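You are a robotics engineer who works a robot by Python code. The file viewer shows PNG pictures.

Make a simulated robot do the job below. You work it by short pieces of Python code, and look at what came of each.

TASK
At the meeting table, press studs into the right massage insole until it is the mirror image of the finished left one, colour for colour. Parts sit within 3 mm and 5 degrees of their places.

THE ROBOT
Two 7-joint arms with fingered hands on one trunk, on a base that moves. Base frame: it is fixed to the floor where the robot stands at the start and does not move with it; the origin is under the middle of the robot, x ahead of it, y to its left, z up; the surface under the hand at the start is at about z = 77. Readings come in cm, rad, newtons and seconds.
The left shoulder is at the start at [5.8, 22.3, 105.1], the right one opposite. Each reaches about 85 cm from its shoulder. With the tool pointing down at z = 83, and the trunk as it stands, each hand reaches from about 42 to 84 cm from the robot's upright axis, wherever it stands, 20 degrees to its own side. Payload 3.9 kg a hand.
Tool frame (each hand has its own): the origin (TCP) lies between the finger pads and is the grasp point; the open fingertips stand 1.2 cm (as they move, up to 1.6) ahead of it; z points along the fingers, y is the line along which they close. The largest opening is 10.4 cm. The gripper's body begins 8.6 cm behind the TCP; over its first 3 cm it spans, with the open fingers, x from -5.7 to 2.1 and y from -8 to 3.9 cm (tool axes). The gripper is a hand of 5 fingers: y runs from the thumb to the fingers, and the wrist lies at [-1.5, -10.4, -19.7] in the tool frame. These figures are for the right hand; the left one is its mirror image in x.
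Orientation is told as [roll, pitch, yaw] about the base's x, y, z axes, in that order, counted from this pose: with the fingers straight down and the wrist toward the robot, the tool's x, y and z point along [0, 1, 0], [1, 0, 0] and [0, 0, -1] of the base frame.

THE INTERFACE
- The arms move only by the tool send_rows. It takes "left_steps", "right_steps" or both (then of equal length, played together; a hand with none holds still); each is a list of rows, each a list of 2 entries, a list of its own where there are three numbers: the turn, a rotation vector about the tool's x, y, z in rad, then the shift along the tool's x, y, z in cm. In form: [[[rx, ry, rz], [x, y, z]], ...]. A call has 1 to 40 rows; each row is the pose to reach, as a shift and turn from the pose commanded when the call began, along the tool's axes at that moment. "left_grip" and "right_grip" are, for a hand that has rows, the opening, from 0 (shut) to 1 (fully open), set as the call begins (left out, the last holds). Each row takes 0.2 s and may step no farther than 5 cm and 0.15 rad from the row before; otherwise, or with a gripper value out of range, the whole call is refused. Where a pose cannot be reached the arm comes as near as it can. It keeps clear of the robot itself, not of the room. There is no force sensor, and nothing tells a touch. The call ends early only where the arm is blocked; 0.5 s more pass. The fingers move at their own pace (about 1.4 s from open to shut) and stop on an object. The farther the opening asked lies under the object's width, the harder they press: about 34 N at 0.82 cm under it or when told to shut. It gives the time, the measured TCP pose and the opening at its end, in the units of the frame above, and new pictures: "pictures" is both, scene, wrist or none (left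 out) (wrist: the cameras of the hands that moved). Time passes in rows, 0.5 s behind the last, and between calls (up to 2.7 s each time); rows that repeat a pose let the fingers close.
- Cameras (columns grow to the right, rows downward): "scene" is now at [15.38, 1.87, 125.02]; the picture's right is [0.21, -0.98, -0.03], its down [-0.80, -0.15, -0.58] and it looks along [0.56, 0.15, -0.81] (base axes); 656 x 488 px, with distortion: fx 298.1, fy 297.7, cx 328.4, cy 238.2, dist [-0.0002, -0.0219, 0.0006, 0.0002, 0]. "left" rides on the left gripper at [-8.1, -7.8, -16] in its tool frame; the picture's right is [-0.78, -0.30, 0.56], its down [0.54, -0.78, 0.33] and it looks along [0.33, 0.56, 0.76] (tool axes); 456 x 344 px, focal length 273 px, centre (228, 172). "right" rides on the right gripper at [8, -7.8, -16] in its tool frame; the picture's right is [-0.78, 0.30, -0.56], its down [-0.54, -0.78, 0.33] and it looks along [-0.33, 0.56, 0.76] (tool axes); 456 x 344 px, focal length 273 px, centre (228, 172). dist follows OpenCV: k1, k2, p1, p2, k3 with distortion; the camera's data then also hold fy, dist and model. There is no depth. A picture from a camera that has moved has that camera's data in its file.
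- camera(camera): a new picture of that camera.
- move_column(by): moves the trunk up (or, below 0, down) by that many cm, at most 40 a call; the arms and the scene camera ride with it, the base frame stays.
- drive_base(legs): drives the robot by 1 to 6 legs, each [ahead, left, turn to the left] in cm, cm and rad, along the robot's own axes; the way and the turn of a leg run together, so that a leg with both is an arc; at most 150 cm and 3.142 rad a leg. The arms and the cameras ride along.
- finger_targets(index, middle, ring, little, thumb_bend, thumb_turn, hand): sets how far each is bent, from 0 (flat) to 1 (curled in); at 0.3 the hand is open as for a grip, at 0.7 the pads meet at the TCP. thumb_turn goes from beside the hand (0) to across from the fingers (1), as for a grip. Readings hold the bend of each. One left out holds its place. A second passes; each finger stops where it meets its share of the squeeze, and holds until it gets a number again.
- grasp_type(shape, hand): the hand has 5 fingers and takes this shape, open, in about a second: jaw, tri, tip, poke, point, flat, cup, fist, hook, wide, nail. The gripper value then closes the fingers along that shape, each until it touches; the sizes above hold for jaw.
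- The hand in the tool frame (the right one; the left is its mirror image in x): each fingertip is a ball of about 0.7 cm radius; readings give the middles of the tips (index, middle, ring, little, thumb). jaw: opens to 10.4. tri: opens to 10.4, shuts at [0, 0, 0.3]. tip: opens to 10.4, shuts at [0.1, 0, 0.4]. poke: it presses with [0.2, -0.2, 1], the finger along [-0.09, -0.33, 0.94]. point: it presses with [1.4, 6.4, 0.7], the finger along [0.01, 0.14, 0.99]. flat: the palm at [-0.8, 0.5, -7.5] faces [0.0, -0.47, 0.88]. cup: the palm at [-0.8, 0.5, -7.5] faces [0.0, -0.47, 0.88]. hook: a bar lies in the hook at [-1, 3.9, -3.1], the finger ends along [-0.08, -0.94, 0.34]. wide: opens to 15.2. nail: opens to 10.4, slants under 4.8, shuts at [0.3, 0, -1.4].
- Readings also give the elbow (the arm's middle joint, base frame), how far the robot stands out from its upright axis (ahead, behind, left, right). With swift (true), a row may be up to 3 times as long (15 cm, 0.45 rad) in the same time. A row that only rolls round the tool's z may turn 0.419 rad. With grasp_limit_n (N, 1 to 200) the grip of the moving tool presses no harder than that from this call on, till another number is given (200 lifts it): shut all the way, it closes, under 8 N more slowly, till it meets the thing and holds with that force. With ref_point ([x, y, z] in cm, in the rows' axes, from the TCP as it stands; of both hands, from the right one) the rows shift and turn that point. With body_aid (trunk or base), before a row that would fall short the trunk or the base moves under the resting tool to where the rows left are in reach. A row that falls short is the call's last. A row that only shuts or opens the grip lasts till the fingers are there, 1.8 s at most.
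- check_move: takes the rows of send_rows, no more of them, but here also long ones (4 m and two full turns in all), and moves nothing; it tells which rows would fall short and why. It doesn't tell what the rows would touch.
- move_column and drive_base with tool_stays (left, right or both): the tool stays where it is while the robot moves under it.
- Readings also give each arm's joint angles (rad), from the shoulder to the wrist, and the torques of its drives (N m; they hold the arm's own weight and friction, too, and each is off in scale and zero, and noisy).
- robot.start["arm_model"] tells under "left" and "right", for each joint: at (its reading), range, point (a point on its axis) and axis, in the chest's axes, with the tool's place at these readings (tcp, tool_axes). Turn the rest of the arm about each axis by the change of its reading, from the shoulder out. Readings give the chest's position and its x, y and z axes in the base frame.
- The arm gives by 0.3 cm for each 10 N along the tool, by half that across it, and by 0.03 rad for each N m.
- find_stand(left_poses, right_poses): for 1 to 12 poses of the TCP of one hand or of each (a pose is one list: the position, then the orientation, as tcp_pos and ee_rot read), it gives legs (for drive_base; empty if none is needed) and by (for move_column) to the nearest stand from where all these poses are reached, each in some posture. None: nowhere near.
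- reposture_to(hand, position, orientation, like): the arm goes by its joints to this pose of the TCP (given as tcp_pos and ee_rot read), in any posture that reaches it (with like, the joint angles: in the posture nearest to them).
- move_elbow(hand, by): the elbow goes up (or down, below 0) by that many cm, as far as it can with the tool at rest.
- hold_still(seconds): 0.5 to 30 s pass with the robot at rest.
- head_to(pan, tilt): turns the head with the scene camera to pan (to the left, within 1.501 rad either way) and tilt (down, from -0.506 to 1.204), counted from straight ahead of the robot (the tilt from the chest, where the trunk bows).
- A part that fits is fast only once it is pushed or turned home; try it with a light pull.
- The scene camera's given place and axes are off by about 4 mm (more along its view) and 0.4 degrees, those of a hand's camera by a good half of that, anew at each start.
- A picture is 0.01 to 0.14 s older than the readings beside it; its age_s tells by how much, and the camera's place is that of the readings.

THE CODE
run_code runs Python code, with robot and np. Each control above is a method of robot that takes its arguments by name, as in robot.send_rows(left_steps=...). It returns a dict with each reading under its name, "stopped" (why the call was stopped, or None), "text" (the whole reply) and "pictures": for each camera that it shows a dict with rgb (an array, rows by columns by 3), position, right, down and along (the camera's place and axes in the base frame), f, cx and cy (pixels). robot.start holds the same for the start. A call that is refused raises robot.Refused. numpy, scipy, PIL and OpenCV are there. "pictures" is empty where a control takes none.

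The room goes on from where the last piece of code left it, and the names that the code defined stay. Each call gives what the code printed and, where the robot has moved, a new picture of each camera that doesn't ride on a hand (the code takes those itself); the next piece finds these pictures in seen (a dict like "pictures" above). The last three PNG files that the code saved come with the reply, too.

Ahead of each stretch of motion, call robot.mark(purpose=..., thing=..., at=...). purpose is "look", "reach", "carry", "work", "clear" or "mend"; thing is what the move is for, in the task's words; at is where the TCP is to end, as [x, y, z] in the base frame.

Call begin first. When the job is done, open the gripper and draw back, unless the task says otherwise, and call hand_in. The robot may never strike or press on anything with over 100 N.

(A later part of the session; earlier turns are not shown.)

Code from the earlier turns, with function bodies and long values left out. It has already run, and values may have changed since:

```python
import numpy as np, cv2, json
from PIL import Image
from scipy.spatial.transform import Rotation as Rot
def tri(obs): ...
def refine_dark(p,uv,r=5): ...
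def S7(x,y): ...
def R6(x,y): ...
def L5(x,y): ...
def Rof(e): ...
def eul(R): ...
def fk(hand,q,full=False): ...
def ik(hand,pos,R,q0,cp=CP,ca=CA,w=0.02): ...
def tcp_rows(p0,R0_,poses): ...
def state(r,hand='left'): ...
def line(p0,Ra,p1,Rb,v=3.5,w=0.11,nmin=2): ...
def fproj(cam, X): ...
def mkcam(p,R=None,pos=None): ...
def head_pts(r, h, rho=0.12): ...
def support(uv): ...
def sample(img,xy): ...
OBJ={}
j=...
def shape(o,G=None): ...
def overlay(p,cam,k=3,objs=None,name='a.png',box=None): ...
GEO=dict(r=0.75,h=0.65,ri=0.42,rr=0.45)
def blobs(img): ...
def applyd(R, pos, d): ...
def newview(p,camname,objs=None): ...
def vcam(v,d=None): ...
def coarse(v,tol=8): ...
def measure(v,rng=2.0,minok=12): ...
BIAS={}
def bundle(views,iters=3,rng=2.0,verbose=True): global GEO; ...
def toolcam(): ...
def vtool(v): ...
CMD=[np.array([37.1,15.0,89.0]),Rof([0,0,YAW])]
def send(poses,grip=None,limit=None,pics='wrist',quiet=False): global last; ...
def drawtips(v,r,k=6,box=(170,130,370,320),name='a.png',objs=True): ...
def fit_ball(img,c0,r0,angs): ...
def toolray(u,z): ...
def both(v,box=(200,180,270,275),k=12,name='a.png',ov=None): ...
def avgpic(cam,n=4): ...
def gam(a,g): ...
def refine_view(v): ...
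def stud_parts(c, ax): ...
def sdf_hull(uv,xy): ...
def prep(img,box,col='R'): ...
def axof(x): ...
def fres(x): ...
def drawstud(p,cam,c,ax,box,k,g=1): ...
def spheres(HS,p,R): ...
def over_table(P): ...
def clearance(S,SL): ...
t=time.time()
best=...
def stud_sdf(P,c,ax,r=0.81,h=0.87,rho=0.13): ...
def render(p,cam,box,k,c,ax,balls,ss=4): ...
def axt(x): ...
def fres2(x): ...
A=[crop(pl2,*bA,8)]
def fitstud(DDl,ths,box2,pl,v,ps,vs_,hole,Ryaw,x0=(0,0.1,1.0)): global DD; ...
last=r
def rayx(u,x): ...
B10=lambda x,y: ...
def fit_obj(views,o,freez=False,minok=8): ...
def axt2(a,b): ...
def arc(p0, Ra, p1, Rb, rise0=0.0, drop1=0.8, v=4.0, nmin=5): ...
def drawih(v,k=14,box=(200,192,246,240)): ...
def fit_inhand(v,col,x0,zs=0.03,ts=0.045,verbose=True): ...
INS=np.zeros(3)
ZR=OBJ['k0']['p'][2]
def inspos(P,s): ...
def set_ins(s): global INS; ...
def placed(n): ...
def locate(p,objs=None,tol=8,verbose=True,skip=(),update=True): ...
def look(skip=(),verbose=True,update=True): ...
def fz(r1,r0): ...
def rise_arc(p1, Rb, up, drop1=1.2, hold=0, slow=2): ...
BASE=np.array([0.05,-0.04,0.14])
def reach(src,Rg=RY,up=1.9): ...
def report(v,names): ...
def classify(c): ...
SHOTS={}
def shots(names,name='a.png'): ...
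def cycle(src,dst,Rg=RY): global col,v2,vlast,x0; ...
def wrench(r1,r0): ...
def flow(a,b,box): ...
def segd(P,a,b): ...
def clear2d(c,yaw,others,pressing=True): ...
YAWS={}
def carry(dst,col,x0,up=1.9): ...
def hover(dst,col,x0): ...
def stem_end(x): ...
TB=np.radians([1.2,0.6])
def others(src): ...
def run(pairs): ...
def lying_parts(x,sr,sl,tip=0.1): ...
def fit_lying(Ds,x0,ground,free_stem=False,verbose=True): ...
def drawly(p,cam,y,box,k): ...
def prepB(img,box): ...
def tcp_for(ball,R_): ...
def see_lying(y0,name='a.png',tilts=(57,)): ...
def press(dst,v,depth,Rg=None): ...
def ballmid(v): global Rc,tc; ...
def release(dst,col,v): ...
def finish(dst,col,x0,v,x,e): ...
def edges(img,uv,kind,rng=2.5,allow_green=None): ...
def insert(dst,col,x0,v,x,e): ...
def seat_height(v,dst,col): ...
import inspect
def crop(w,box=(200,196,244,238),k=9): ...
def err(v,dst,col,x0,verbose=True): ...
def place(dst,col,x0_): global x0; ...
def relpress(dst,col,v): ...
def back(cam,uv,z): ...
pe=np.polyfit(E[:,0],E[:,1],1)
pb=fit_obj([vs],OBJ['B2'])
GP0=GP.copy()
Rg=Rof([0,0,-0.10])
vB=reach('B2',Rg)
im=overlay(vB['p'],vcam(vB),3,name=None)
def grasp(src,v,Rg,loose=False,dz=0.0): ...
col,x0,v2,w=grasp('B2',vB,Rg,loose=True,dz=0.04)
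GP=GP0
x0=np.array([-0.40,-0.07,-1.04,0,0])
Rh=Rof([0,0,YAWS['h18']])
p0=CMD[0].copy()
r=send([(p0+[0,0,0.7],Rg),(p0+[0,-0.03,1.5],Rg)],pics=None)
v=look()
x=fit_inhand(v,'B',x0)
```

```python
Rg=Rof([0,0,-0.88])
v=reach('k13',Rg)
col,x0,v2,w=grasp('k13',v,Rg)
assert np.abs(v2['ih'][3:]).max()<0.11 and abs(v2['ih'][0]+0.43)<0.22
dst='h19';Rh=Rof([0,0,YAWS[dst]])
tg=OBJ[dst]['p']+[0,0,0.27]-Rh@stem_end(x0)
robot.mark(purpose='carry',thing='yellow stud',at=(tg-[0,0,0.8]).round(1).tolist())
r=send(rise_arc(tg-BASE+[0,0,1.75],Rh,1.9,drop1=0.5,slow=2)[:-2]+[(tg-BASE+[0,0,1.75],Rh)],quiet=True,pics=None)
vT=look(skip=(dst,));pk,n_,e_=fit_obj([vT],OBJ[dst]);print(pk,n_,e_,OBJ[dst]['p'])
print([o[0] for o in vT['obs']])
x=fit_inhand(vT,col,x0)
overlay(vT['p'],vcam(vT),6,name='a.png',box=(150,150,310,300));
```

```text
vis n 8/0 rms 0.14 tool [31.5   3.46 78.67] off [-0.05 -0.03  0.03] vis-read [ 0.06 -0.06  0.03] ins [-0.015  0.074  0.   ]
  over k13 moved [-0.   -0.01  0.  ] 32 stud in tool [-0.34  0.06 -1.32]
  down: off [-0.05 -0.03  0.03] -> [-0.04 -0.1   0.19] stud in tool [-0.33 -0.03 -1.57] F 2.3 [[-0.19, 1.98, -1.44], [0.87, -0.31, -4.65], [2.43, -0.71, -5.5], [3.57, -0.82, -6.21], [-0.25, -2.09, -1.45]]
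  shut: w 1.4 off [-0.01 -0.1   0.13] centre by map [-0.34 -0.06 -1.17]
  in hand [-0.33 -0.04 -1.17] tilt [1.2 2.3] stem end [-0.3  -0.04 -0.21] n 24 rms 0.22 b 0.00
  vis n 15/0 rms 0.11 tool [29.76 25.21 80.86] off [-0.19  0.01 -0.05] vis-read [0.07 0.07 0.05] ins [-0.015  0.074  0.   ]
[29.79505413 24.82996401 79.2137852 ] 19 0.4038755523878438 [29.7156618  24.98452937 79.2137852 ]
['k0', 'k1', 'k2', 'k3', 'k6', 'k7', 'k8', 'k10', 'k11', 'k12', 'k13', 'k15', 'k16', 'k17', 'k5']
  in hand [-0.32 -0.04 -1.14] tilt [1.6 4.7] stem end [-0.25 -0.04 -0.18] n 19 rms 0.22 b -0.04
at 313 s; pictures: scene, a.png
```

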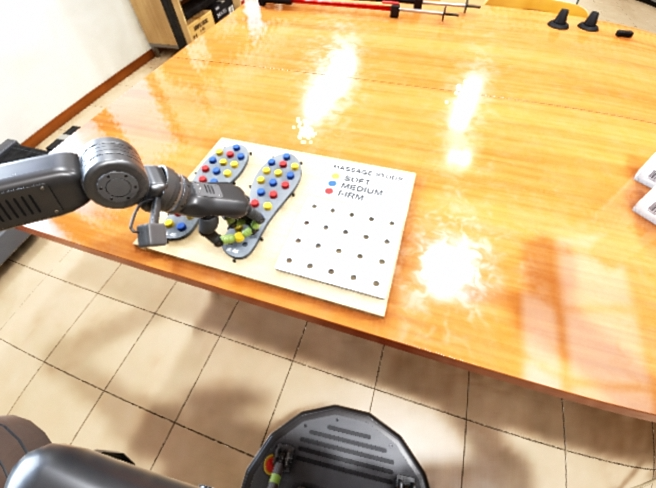

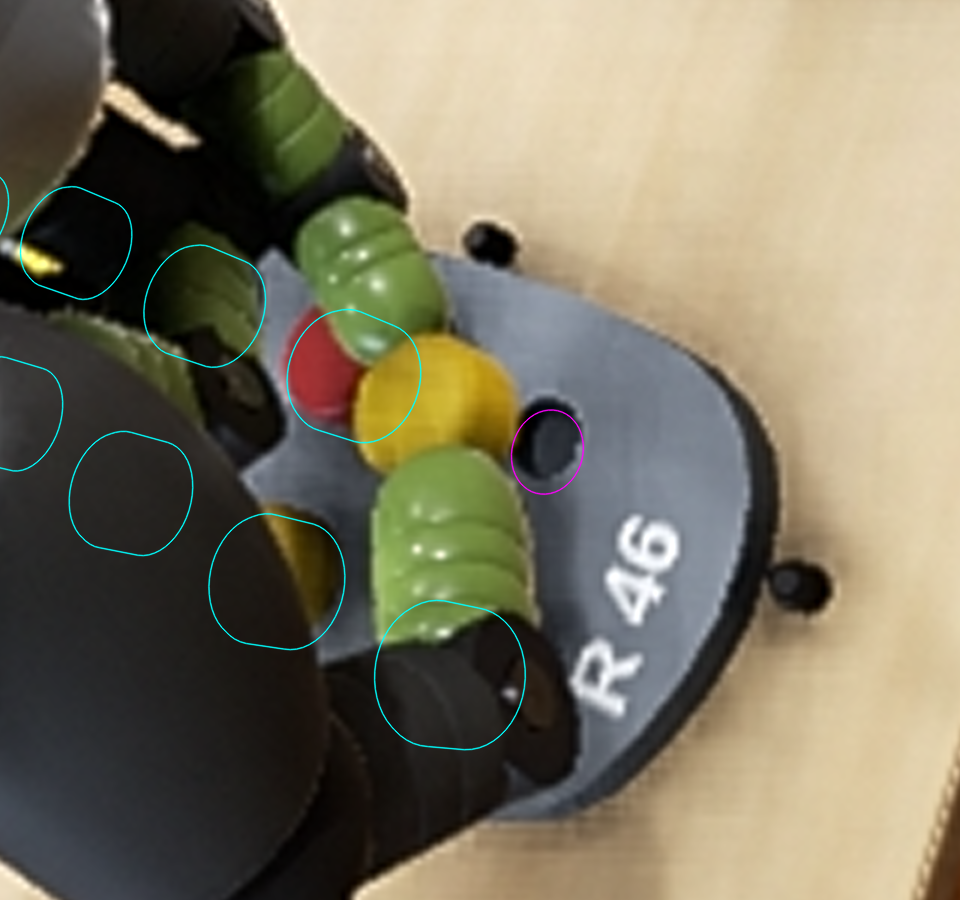

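```python
o=dict(OBJ['h19'],p=pk.copy());pk2,n_,e_=fit_obj([vT],o);print(pk2,n_,e_)
uv=fproj(vcam(vT),pk2+shape(o));m,ok=edges(vT['img'],uv,'K',1.5);print(np.round(np.where(ok,m-BIAS[('left','K')]-support(uv)[0],np.nan),2))
a=overlay(vT['p'],vcam(vT),16,objs={'h':dict(o,p=pk2)},name=None,box=(204,200,256,240))
for w_ in (v2,vT):
    fit_inhand(dict(w_,objs=OBJ),'Y',np.r_[x0[:3],TB],ts=0.2);fit_inhand(dict(w_,objs=OBJ),'Y',np.r_[x0[:3],TB],ts=0.03)
Image.fromarray(gam(a,0.8)).save('a.png')
Image.fromarray(gam(np.hstack([crop(SHOTS['h16'][0]),crop(v2),crop(vT)]),0.9)).save('b.png')
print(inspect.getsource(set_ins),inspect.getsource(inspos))
```

```text
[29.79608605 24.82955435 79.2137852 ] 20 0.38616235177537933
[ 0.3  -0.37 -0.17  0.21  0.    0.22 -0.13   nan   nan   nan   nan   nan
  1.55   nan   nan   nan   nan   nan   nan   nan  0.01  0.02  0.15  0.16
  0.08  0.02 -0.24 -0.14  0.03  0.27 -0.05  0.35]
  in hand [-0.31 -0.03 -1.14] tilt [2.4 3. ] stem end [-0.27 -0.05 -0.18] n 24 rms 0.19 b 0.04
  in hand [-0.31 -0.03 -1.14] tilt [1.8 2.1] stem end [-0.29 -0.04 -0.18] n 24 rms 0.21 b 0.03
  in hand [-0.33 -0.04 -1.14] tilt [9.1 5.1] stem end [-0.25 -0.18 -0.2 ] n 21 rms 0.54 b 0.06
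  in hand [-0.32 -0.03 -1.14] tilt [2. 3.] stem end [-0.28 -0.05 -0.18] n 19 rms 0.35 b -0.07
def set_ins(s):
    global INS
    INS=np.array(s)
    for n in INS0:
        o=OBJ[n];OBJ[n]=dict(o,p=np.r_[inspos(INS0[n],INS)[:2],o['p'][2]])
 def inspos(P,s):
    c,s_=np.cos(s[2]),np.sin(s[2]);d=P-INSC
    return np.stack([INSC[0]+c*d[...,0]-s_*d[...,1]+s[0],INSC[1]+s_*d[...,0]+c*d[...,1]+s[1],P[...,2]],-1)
at 313 s; pictures: a.png, b.png
```

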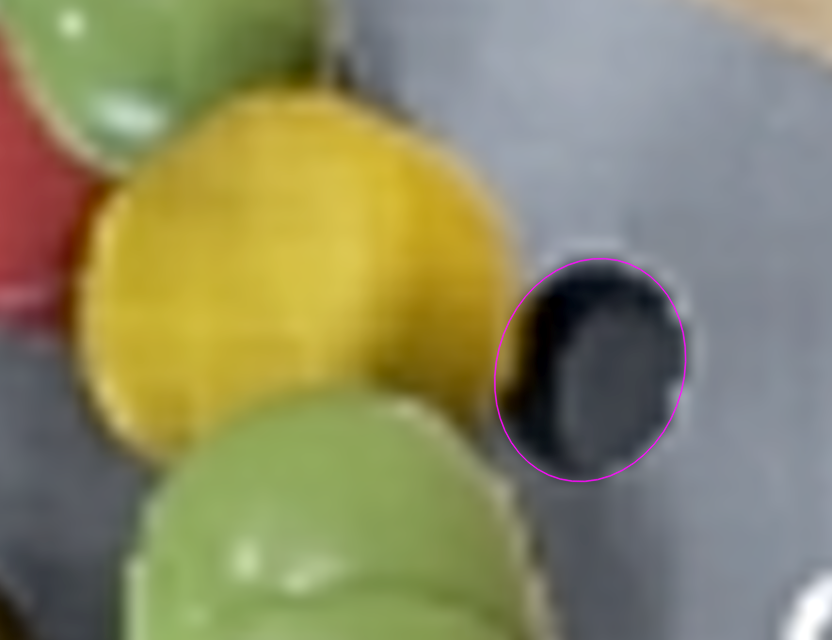

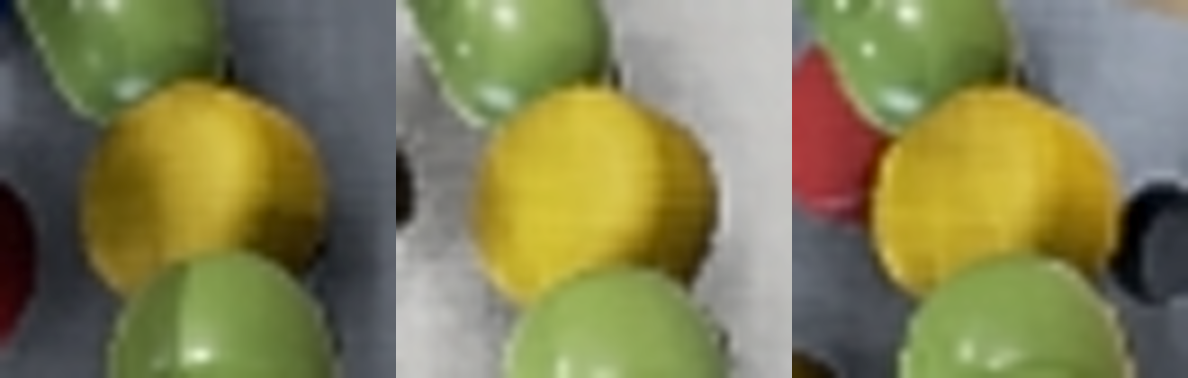

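```python
set_ins(INS+np.r_[(pk2-OBJ['h19']['p'])[:2],0])
x0=np.array([-0.34,-0.05,-1.18,0,0])
x,e=err(vT,'h19','Y',x0);print(e.round(3))
oe=0.5*(BASE-vT['off']);d=-e+[0,0,0.24]-oe
p0=CMD[0].copy()
r=send([(p0+np.r_[d[:2]*a,d[2]*b],Rh) for a,b in ((0.7,0.5),(1,0.85),(1,1))],quiet=True,pics=None)
v,x,e=hover('h19','Y',x0)
vlast,ok=finish('h19','Y',x0,v,x,e);print(ok);shots(['h19'])
```

```text
in hand [-0.34 -0.05 -1.18] tilt [2.5 2.4] stem end [-0.31 -0.07 -0.22] n 20 rms 0.31 b -0.14
[-0.318  0.237  1.87 ]
  vis n 13/0 rms 0.11 tool [30.05 24.96 79.24] off [-0.09 -0.03  0.05] vis-read [ 0.03 -0.1   0.11] ins [ 0.065 -0.081  0.   ]
  in hand [-0.35 -0.11 -1.18] tilt [1.3 1.8] stem end [-0.33 -0.11 -0.23] n 18 rms 0.33 b 0.17
  hover: w 1.16 stem end - hole [-0.064  0.004  0.252]
  aligned: off [-0.05 -0.02  0.11] tilt [1.2 1.4] err [-0.031  0.     0.171]
  inserted: off [-0.   -0.1   0.15] tilt [0.9 1.8] err [ 0.036 -0.066 -0.47 ] want -0.51 F 1.7 w 1.19 True
  height over seat None None
CHECK insert
False
at 315 s; pictures: scene, a.png
```

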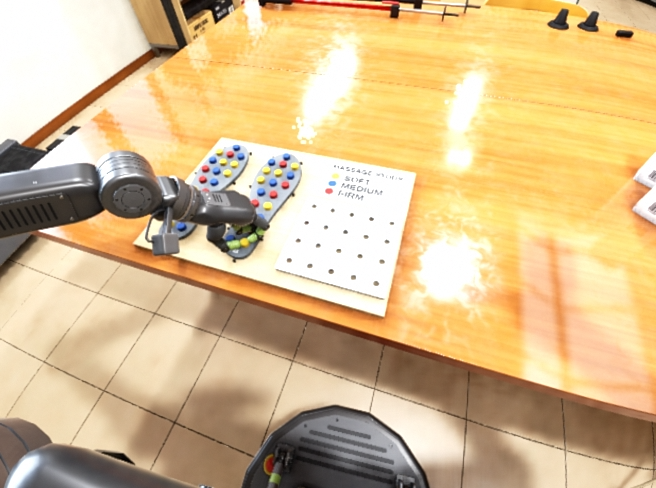

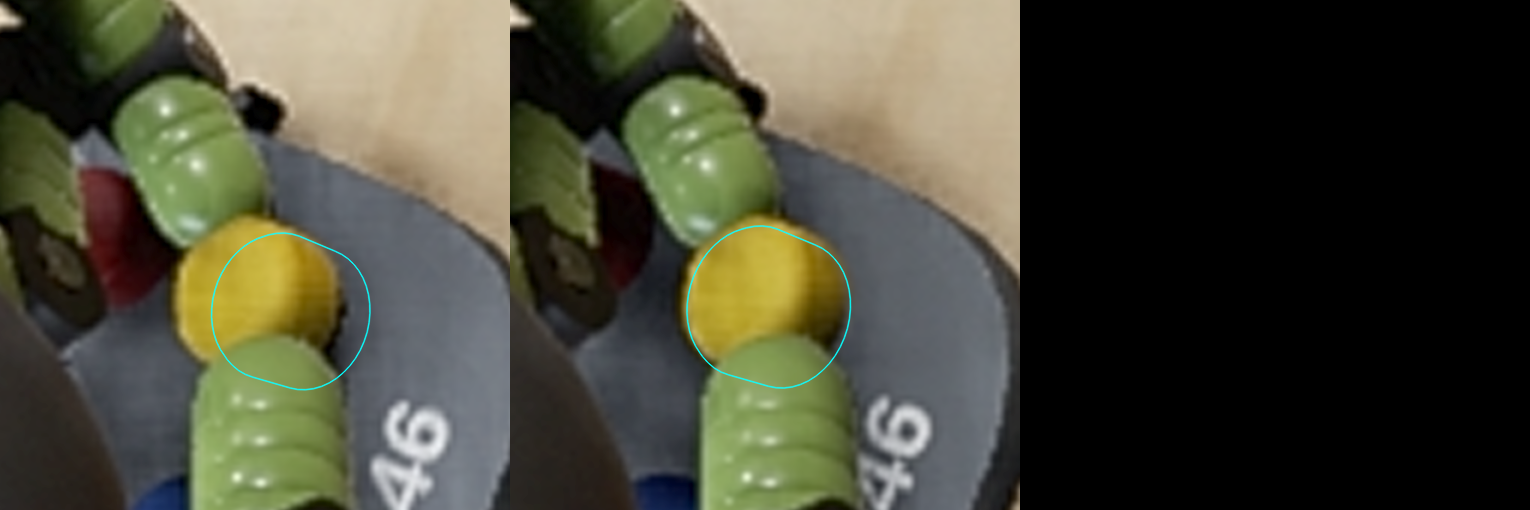

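```python
vlast,ok=relpress('h19','Y',vlast);print(ok);shots(['h19'])
```

```text
released: height over seat 0.1 side 0.07 tool z 79.89
  press: F 16.9 off [ 0.17 -0.12  0.81] tool z 79.27 stud in tool [-0.37  1.79 -0.77] seat err [ 0.03 -0.01] ins [ 0.065 -0.081  0.   ]
True
at 318 s; pictures: scene, a.png
```

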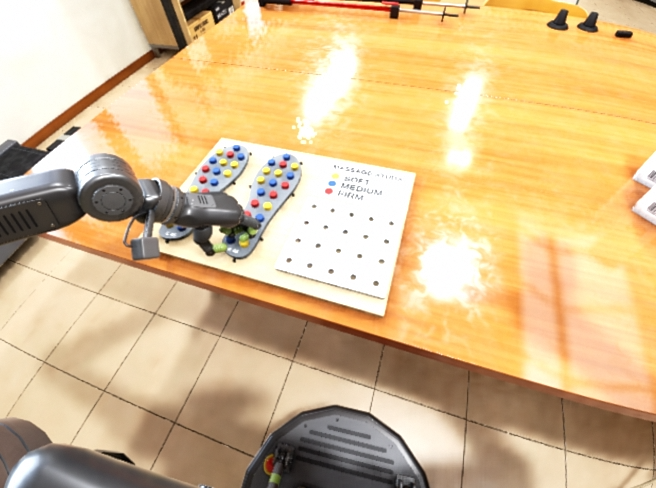

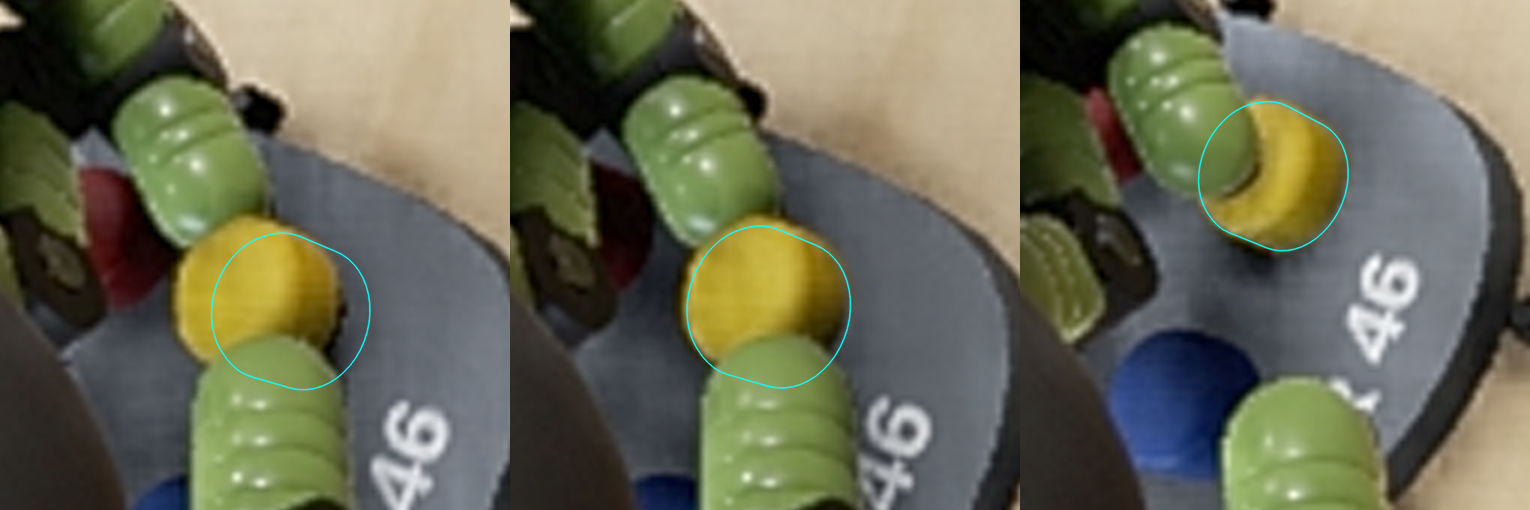

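```python
end=np.array([24.0,42.0,93.0]);Re=Rof([0,0,-0.75])
p0=CMD[0].copy();Ra=CMD[1]
print(robot.check_move(left_steps=tcp_rows(p0,Ra,[(p0+[0,0,4],Ra),(end,Re)]))['text'][:200])
robot.mark(purpose='clear',thing='right insole',at=end.tolist())
send([(p0+[0,0,0.6],Ra),(p0+[0,0,1.7],Ra),(p0+[0,0,4.0],Ra)],pics=None,quiet=True)
p1=CMD[0].copy();c1=p1+[0,1.5,8];rv=Rot.from_matrix(Ra.T@Re).as_rotvec();rows=[]
for i in range(1,11):
    q=i/10;q=0.35*q+0.65*q*q*(3-2*q)
    rows.append(((1-q)**2*p1+2*q*(1-q)*c1+q*q*end,Ra@Rot.from_rotvec(rv*q).as_matrix()))
r=send(rows,grip=1.0,pics=None)
vE=look()
sc=robot.camera(camera='scene')['pictures']['scene']
Image.fromarray(cv2.resize(sc['rgb'][125:280,130:320],None,fx=6,fy=6,interpolation=cv2.INTER_CUBIC)).save('a.png')
overlay(vE['p'],vcam(vE),3,name='b.png');
```

```text
every row is in reach
left fingertips at the last pose, as now bent (base frame): [[25.1, 40.5, 94.6], [24.2, 42.8, 97.7], [25.2, 44.3, 98.6], [25.8, 45.2, 99.2], [22.4, 43.2, 94.5]]
t 322.1 stop None cmd [24. 42. 93.] read [23.76, 41.93, 93.14] [-0.001, -0.001, -0.753] w 10.34 tips [-0.03, 5.83, 0.23] [-0.01, -6.0, 0.2] [0.3, 0.93, 0.95, 0.96, 0.3, 0.97]
  vis n 38/20 rms 0.24 tool [23.85 41.89 93.18] off [-0.15 -0.11  0.18] vis-read [ 0.09 -0.04  0.04] ins [ 0.102 -0.064  0.006]
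at 322 s; pictures: scene, a.png, b.png
```

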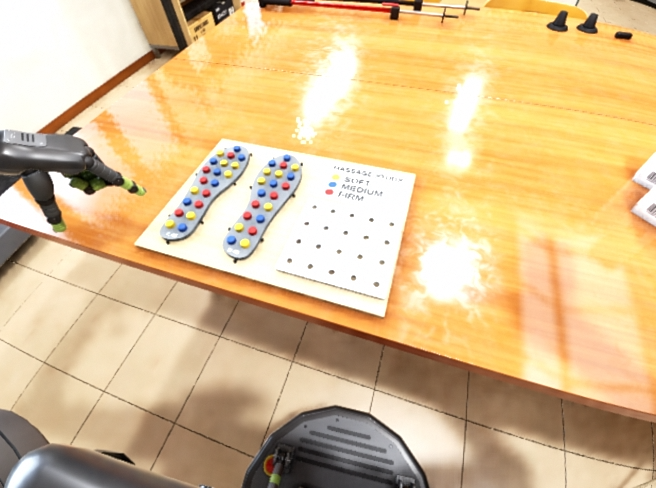

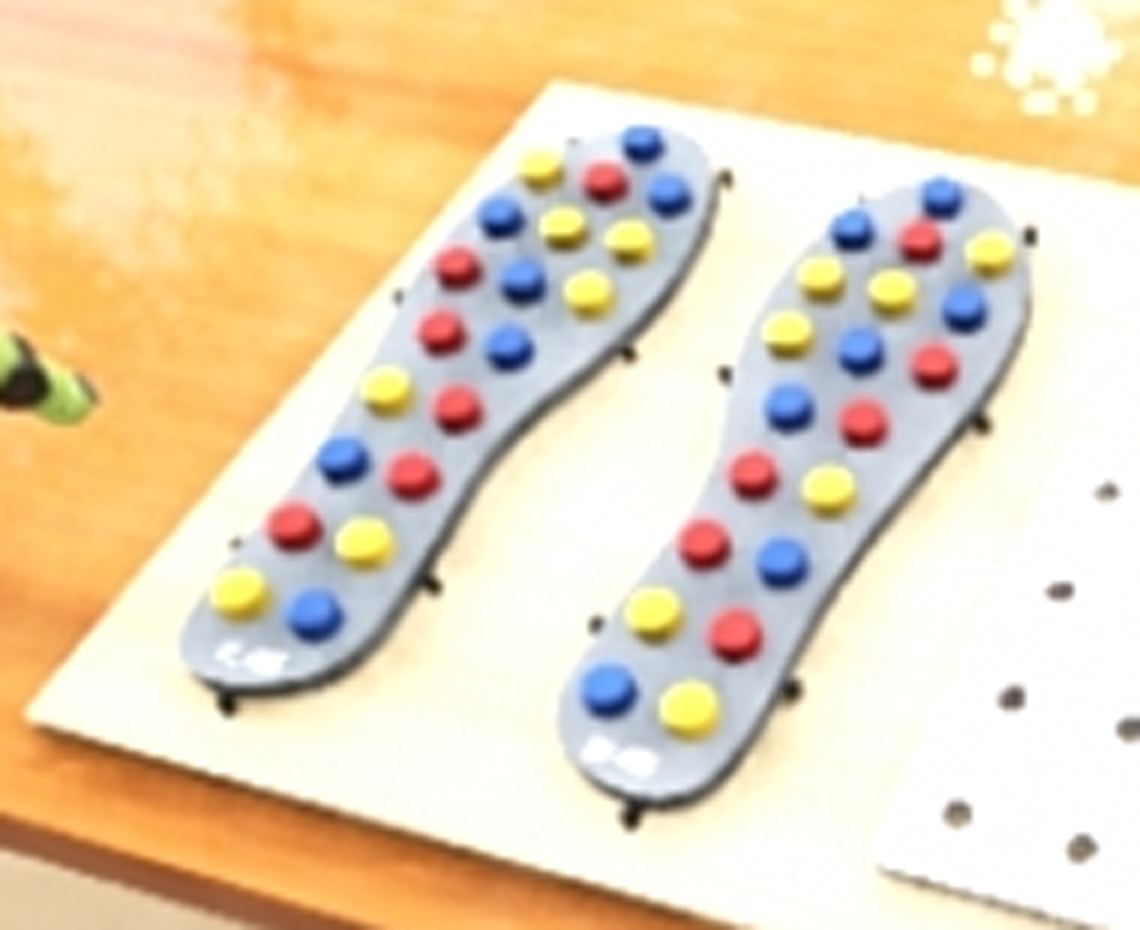

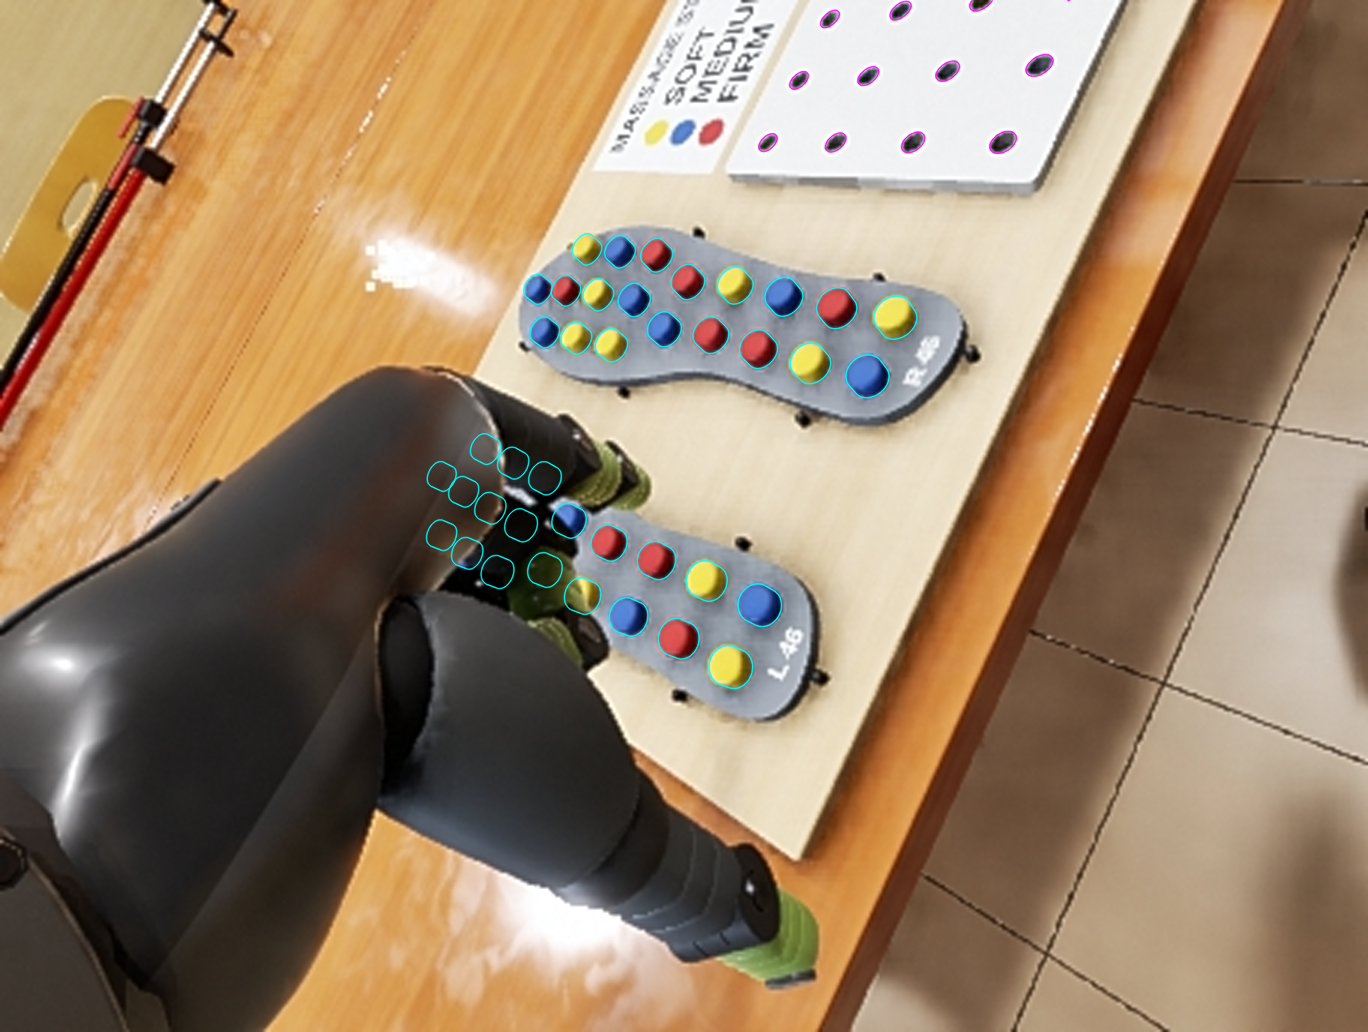

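```python
vs=newview(sc,'scene');coarse(vs,6);refine_view(vs)
Hs={};Ls={}
for n,o in OBJ.items():
    if n[0]=='h':
        p_,k_,e_=fit_obj([vE,vs],o,freez=True);Hs[n]=p_;q=fit_obj([vE],o)[0]
        print(n,o['kind'],'two views: off seat',(p_-o['p']).round(2),'hand view only',(q-o['p'])[:2].round(2),'edges',k_)
    elif n[0]=='l':
        Ls[n]=fit_obj([vs],o)[0]
print('left insole moved by at most',max(np.linalg.norm(Ls[n]-OBJ[n]['p']) for n in Ls).round(2))
A=np.array([Ls[n][:2] for n in Ls]);Bq=np.array([Hs[n][:2] for n in Hs]);ln=list(Ls);hn=list(Hs)
Am=(A-A.mean(0))*[1,-1];Bm=Bq-Bq.mean(0)
best=min(((np.linalg.norm((Am@np.array([[np.cos(t),np.sin(t)],[-np.sin(t),np.cos(t)]]))[:,None]-Bm[None],axis=2).min(1).sum(),t) for t in np.arange(-0.5,0.5,0.001)))
t=best[1];Dm=np.linalg.norm((Am@np.array([[np.cos(t),np.sin(t)],[-np.sin(t),np.cos(t)]]))[:,None]-Bm[None],axis=2)
j=Dm.argmin(1);print('mirror residual max',Dm.min(1).max().round(2),'one to one',len(set(j))==20,'colours match',all(OBJ[ln[i]]['kind']==OBJ[hn[k]]['kind'] for i,k in enumerate(j)))
Image.fromarray(cv2.resize(vE['p']['rgb'][68:150,165:335],None,fx=8,fy=8,interpolation=cv2.INTER_CUBIC)).save('a.png')
```

```text
h0 B two views: off seat [0.01 0.03 0.01] hand view only [0.03 0.02] edges 64
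h1 B two views: off seat [ 0.02  0.01 -0.01] hand view only [0.01 0.01] edges 64
h2 R two views: off seat [-0.01  0.   -0.01] hand view only [-0.02  0.01] edges 63
h3 Y two views: off seat [-0.11 -0.08  0.14] hand view only [-0.07 -0.18] edges 23
h4 Y two views: off seat [ 0.13  0.07 -0.1 ] hand view only [0.03 0.08] edges 28
h5 Y two views: off seat [-0.12  0.02  0.12] hand view only [ 0.06 -0.05] edges 33
h6 B two views: off seat [0.04 0.04 0.05] hand view only [0.09 0.01] edges 64
h7 Y two views: off seat [-0.12 -0.01  0.14] hand view only [ 0.03 -0.07] edges 33
h8 B two views: off seat [0.   0.03 0.08] hand view only [ 0.09 -0.01] edges 64
h9 R two views: off seat [ 0.  0. -0.] hand view only [0.01 0.  ] edges 64
h10 B two views: off seat [0.01 0.01 0.04] hand view only [ 0.04 -0.  ] edges 64
h11 R two views: off seat [-0.02  0.    0.01] hand view only [ 0.01 -0.01] edges 64
h12 R two views: off seat [ 0.01  0.01 -0.02] hand view only [0.   0.02] edges 64
h13 Y two views: off seat [-0.09 -0.02  0.1 ] hand view only [ 0.   -0.09] edges 38
h14 R two views: off seat [-0.01  0.   -0.  ] hand view only [-0.01  0.  ] edges 64
h15 B two views: off seat [-0.01  0.03  0.04] hand view only [0.01 0.01] edges 64
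h16 Y two views: off seat [ 1.26 -0.88 -1.84] hand view only [-0.03 -0.05] edges 27
h17 R two views: off seat [-0.   -0.02 -0.01] hand view only [ 0.   -0.02] edges 64
h18 B two views: off seat [-0.02  0.01  0.05] hand view only [ 0.02 -0.01] edges 64
h19 Y two views: off seat [-0.04 -0.    0.04] hand view only [-0.01 -0.06] edges 39
Traceback (most recent call last):
  File "code100", line 9, in <module>
    print('left insole moved by at most',max(np.linalg.norm(Ls[n]-OBJ[n]['p']) for n in Ls).round(2))
                                         ~~~^^^^^^^^^^^^^^^^^^^^^^^^^^^^^^^^^^^^^^^^^^^^^^^
  File "code100", line 9, in <genexpr>
    print('left insole moved by at most',max(np.linalg.norm(Ls[n]-OBJ[n]['p']) for n in Ls).round(2))
                                                            ~~~~~^~~~~~~~~~~~
TypeError: unsupported operand type(s) for -: 'NoneType' and 'float'
at 322 s; pictures: none, as the robot has not moved
```

```python
from scipy import ndimage as ndi
def ycent(v,o):
    cam=vcam(v);uv=fproj(cam,o['p']+shape(o));c=uv.mean(0);k=8
    u0,v0=(np.round(c)-12).astype(int);im=cv2.resize(v['img'][v0:v0+25,u0:u0+25],None,fx=k,fy=k,interpolation=cv2.INTER_LINEAR)
    s=(im[...,0]+im[...,1])/2-im[...,2];s=s/(im[...,1]+20);th=0.5*s[90:110,90:110].mean()
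    lab,_=ndi.label((s>th)&(im[...,1]>0.7*im[...,0]));m=lab==lab[100,100];yy,xx=np.nonzero(m)
    cm=np.array([xx.mean(),yy.mean()])/k+0.5/k-0.5+[u0,v0]
    def hc(P):
        M=cv2.moments(cv2.convexHull(fproj(cam,P+shape(o)).astype(np.float32)));return np.array([M['m10'],M['m01']])/M['m00']
    px=np.linalg.norm(o['p']-cam[1])/cam[2]
    return (cm-hc(o['p']))*px,m.sum()/k/k/cv2.contourArea(cv2.convexHull(uv.astype(np.float32)))
for n,o in OBJ.items():
    if o['kind']=='Y' and n[0] in 'hl':
        a=ycent(vs,o);b=ycent(vE,o) if n[0]=='h' or n in('l17','l18') else None
        print(n,'scene off cm',a[0].round(2),'area %.2f'%a[1],'| hand',None if b is None else (b[0].round(2),round(b[1],2)))
print('left red/blue moved max',max(np.linalg.norm(Ls[n]-OBJ[n]['p']) for n in Ls if OBJ[n]['kind']!='Y').round(2))
ln=[n for n in OBJ if n[0]=='l'];hn=[n for n in OBJ if n[0]=='h']
A=np.array([OBJ[n]['p'][:2] for n in ln]);Bq=np.array([OBJ[n]['p'][:2] for n in hn])
Am=(A-A.mean(0))*[1,-1];Bm=Bq-Bq.mean(0)
dist=lambda t:np.linalg.norm((Am@np.array([[np.cos(t),np.sin(t)],[-np.sin(t),np.cos(t)]]))[:,None]-Bm[None],axis=2)
Dm=dist(min(np.arange(-0.5,0.5,0.001),key=lambda t:dist(t).min(1).sum()));j=Dm.argmin(1)
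print('mirror residual max',Dm.min(1).max().round(2),'one to one',len(set(j))==20,'colours match',all(OBJ[ln[i]]['kind']==OBJ[hn[k]]['kind'] for i,k in enumerate(j)))
a=cv2.resize(vE['p']['rgb'][68:150,165:335],None,fx=8,fy=8,interpolation=cv2.INTER_CUBIC)
Image.fromarray(np.vstack([a,overlay(vE['p'],vcam(vE),8,name=None,box=(165,68,335,150))])).save('a.png')
```

```text
h3 scene off cm [-0.01 -0.02] area 0.84 | hand (array([-0.06, -0.06]), np.float64(0.96))
h4 scene off cm [-0.02 -0.02] area 0.84 | hand (array([0.65, 0.16]), np.float64(1.54))
h5 scene off cm [ 0.01 -0.04] area 0.94 | hand (array([-0.12, -0.03]), np.float64(0.99))
h7 scene off cm [ 0.04 -0.05] area 0.87 | hand (array([-0.69, -0.16]), np.float64(1.5))
h13 scene off cm [0. 0.] area 0.91 | hand (array([-0.05, -0.01]), np.float64(0.95))
h16 scene off cm [-0.   -0.01] area 0.89 | hand (array([-0.03, -0.01]), np.float64(0.96))
h19 scene off cm [0.   0.02] area 0.94 | hand (array([-0.03, -0.02]), np.float64(0.99))
l1 scene off cm [0.03 0.  ] area 0.90 | hand None
l5 scene off cm [ 0.06 -0.06] area 0.89 | hand None
l6 scene off cm [ 0.08 -0.02] area 0.89 | hand None
l9 scene off cm [0.05 0.01] area 0.96 | hand None
l12 scene off cm [0.06 0.03] area 0.83 | hand None
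l17 scene off cm [0.06 0.  ] area 0.94 | hand (array([-0.01, -0.03]), np.float64(0.96))
l18 scene off cm [ 0.05 -0.01] area 0.91 | hand (array([-0.03, -0.02]), np.float64(0.97))
left red/blue moved max 0.1
mirror residual max 0.05 one to one True colours match True
at 322 s; pictures: a.png
```

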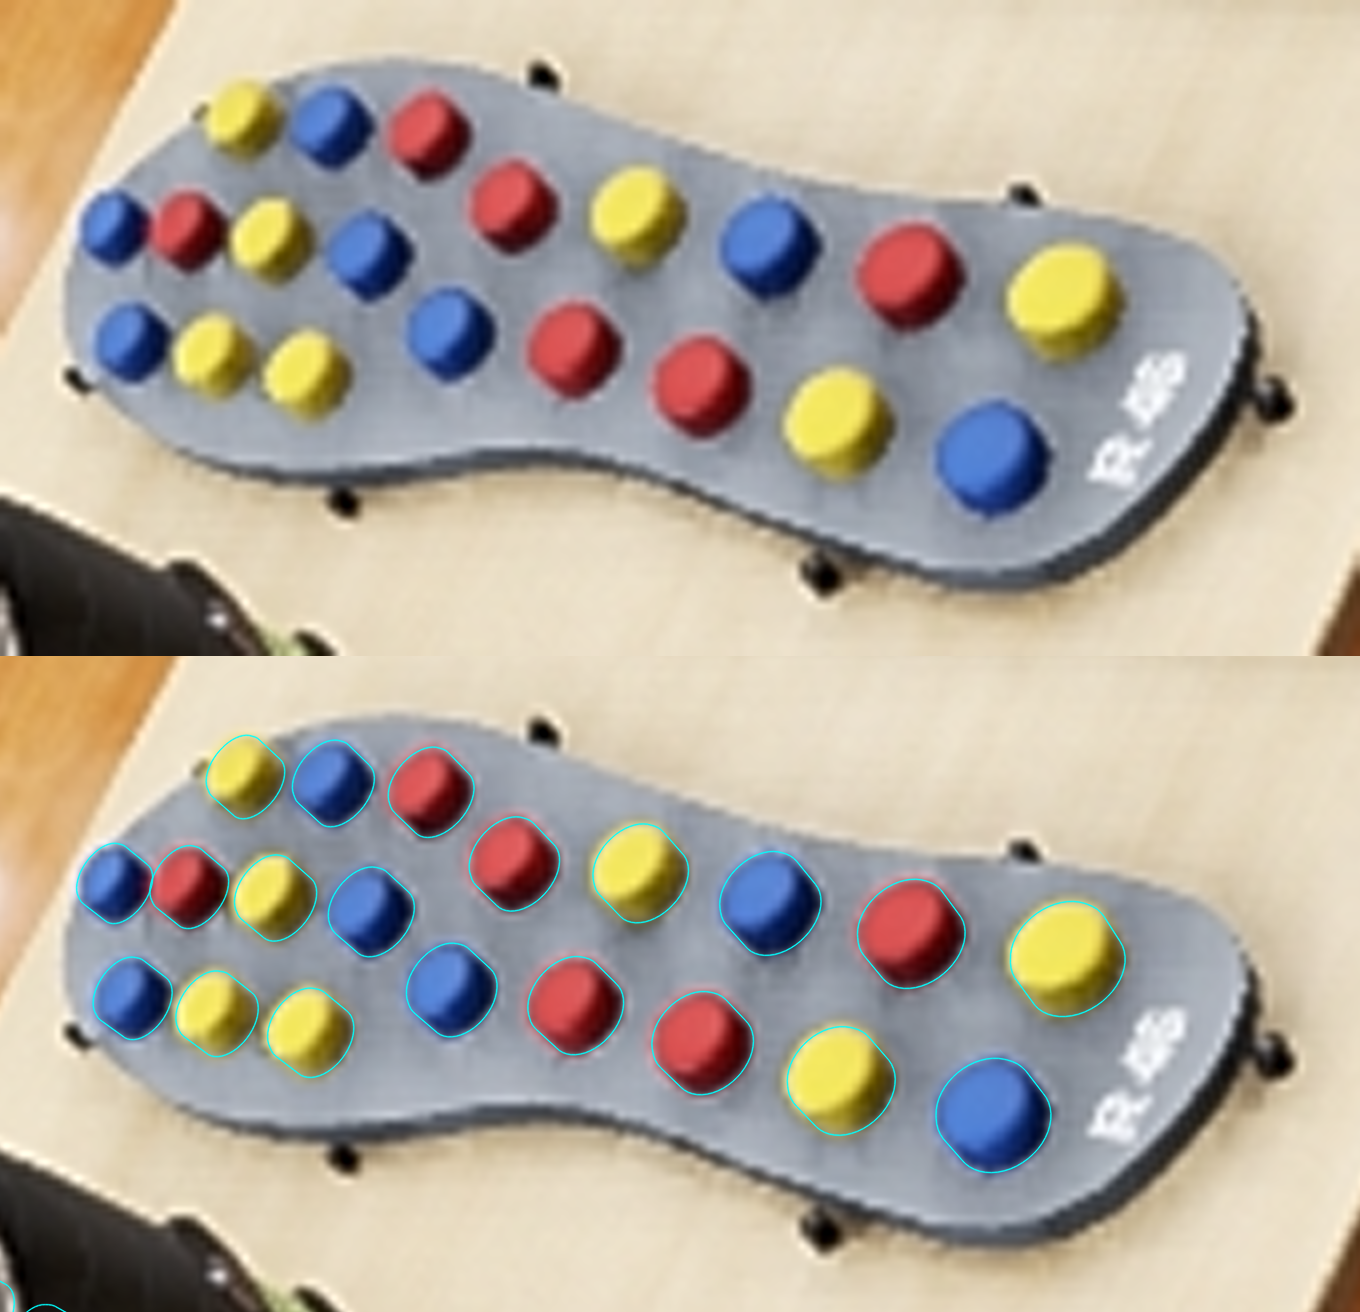

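Request:
hand_in()

```text
Handed in.
```

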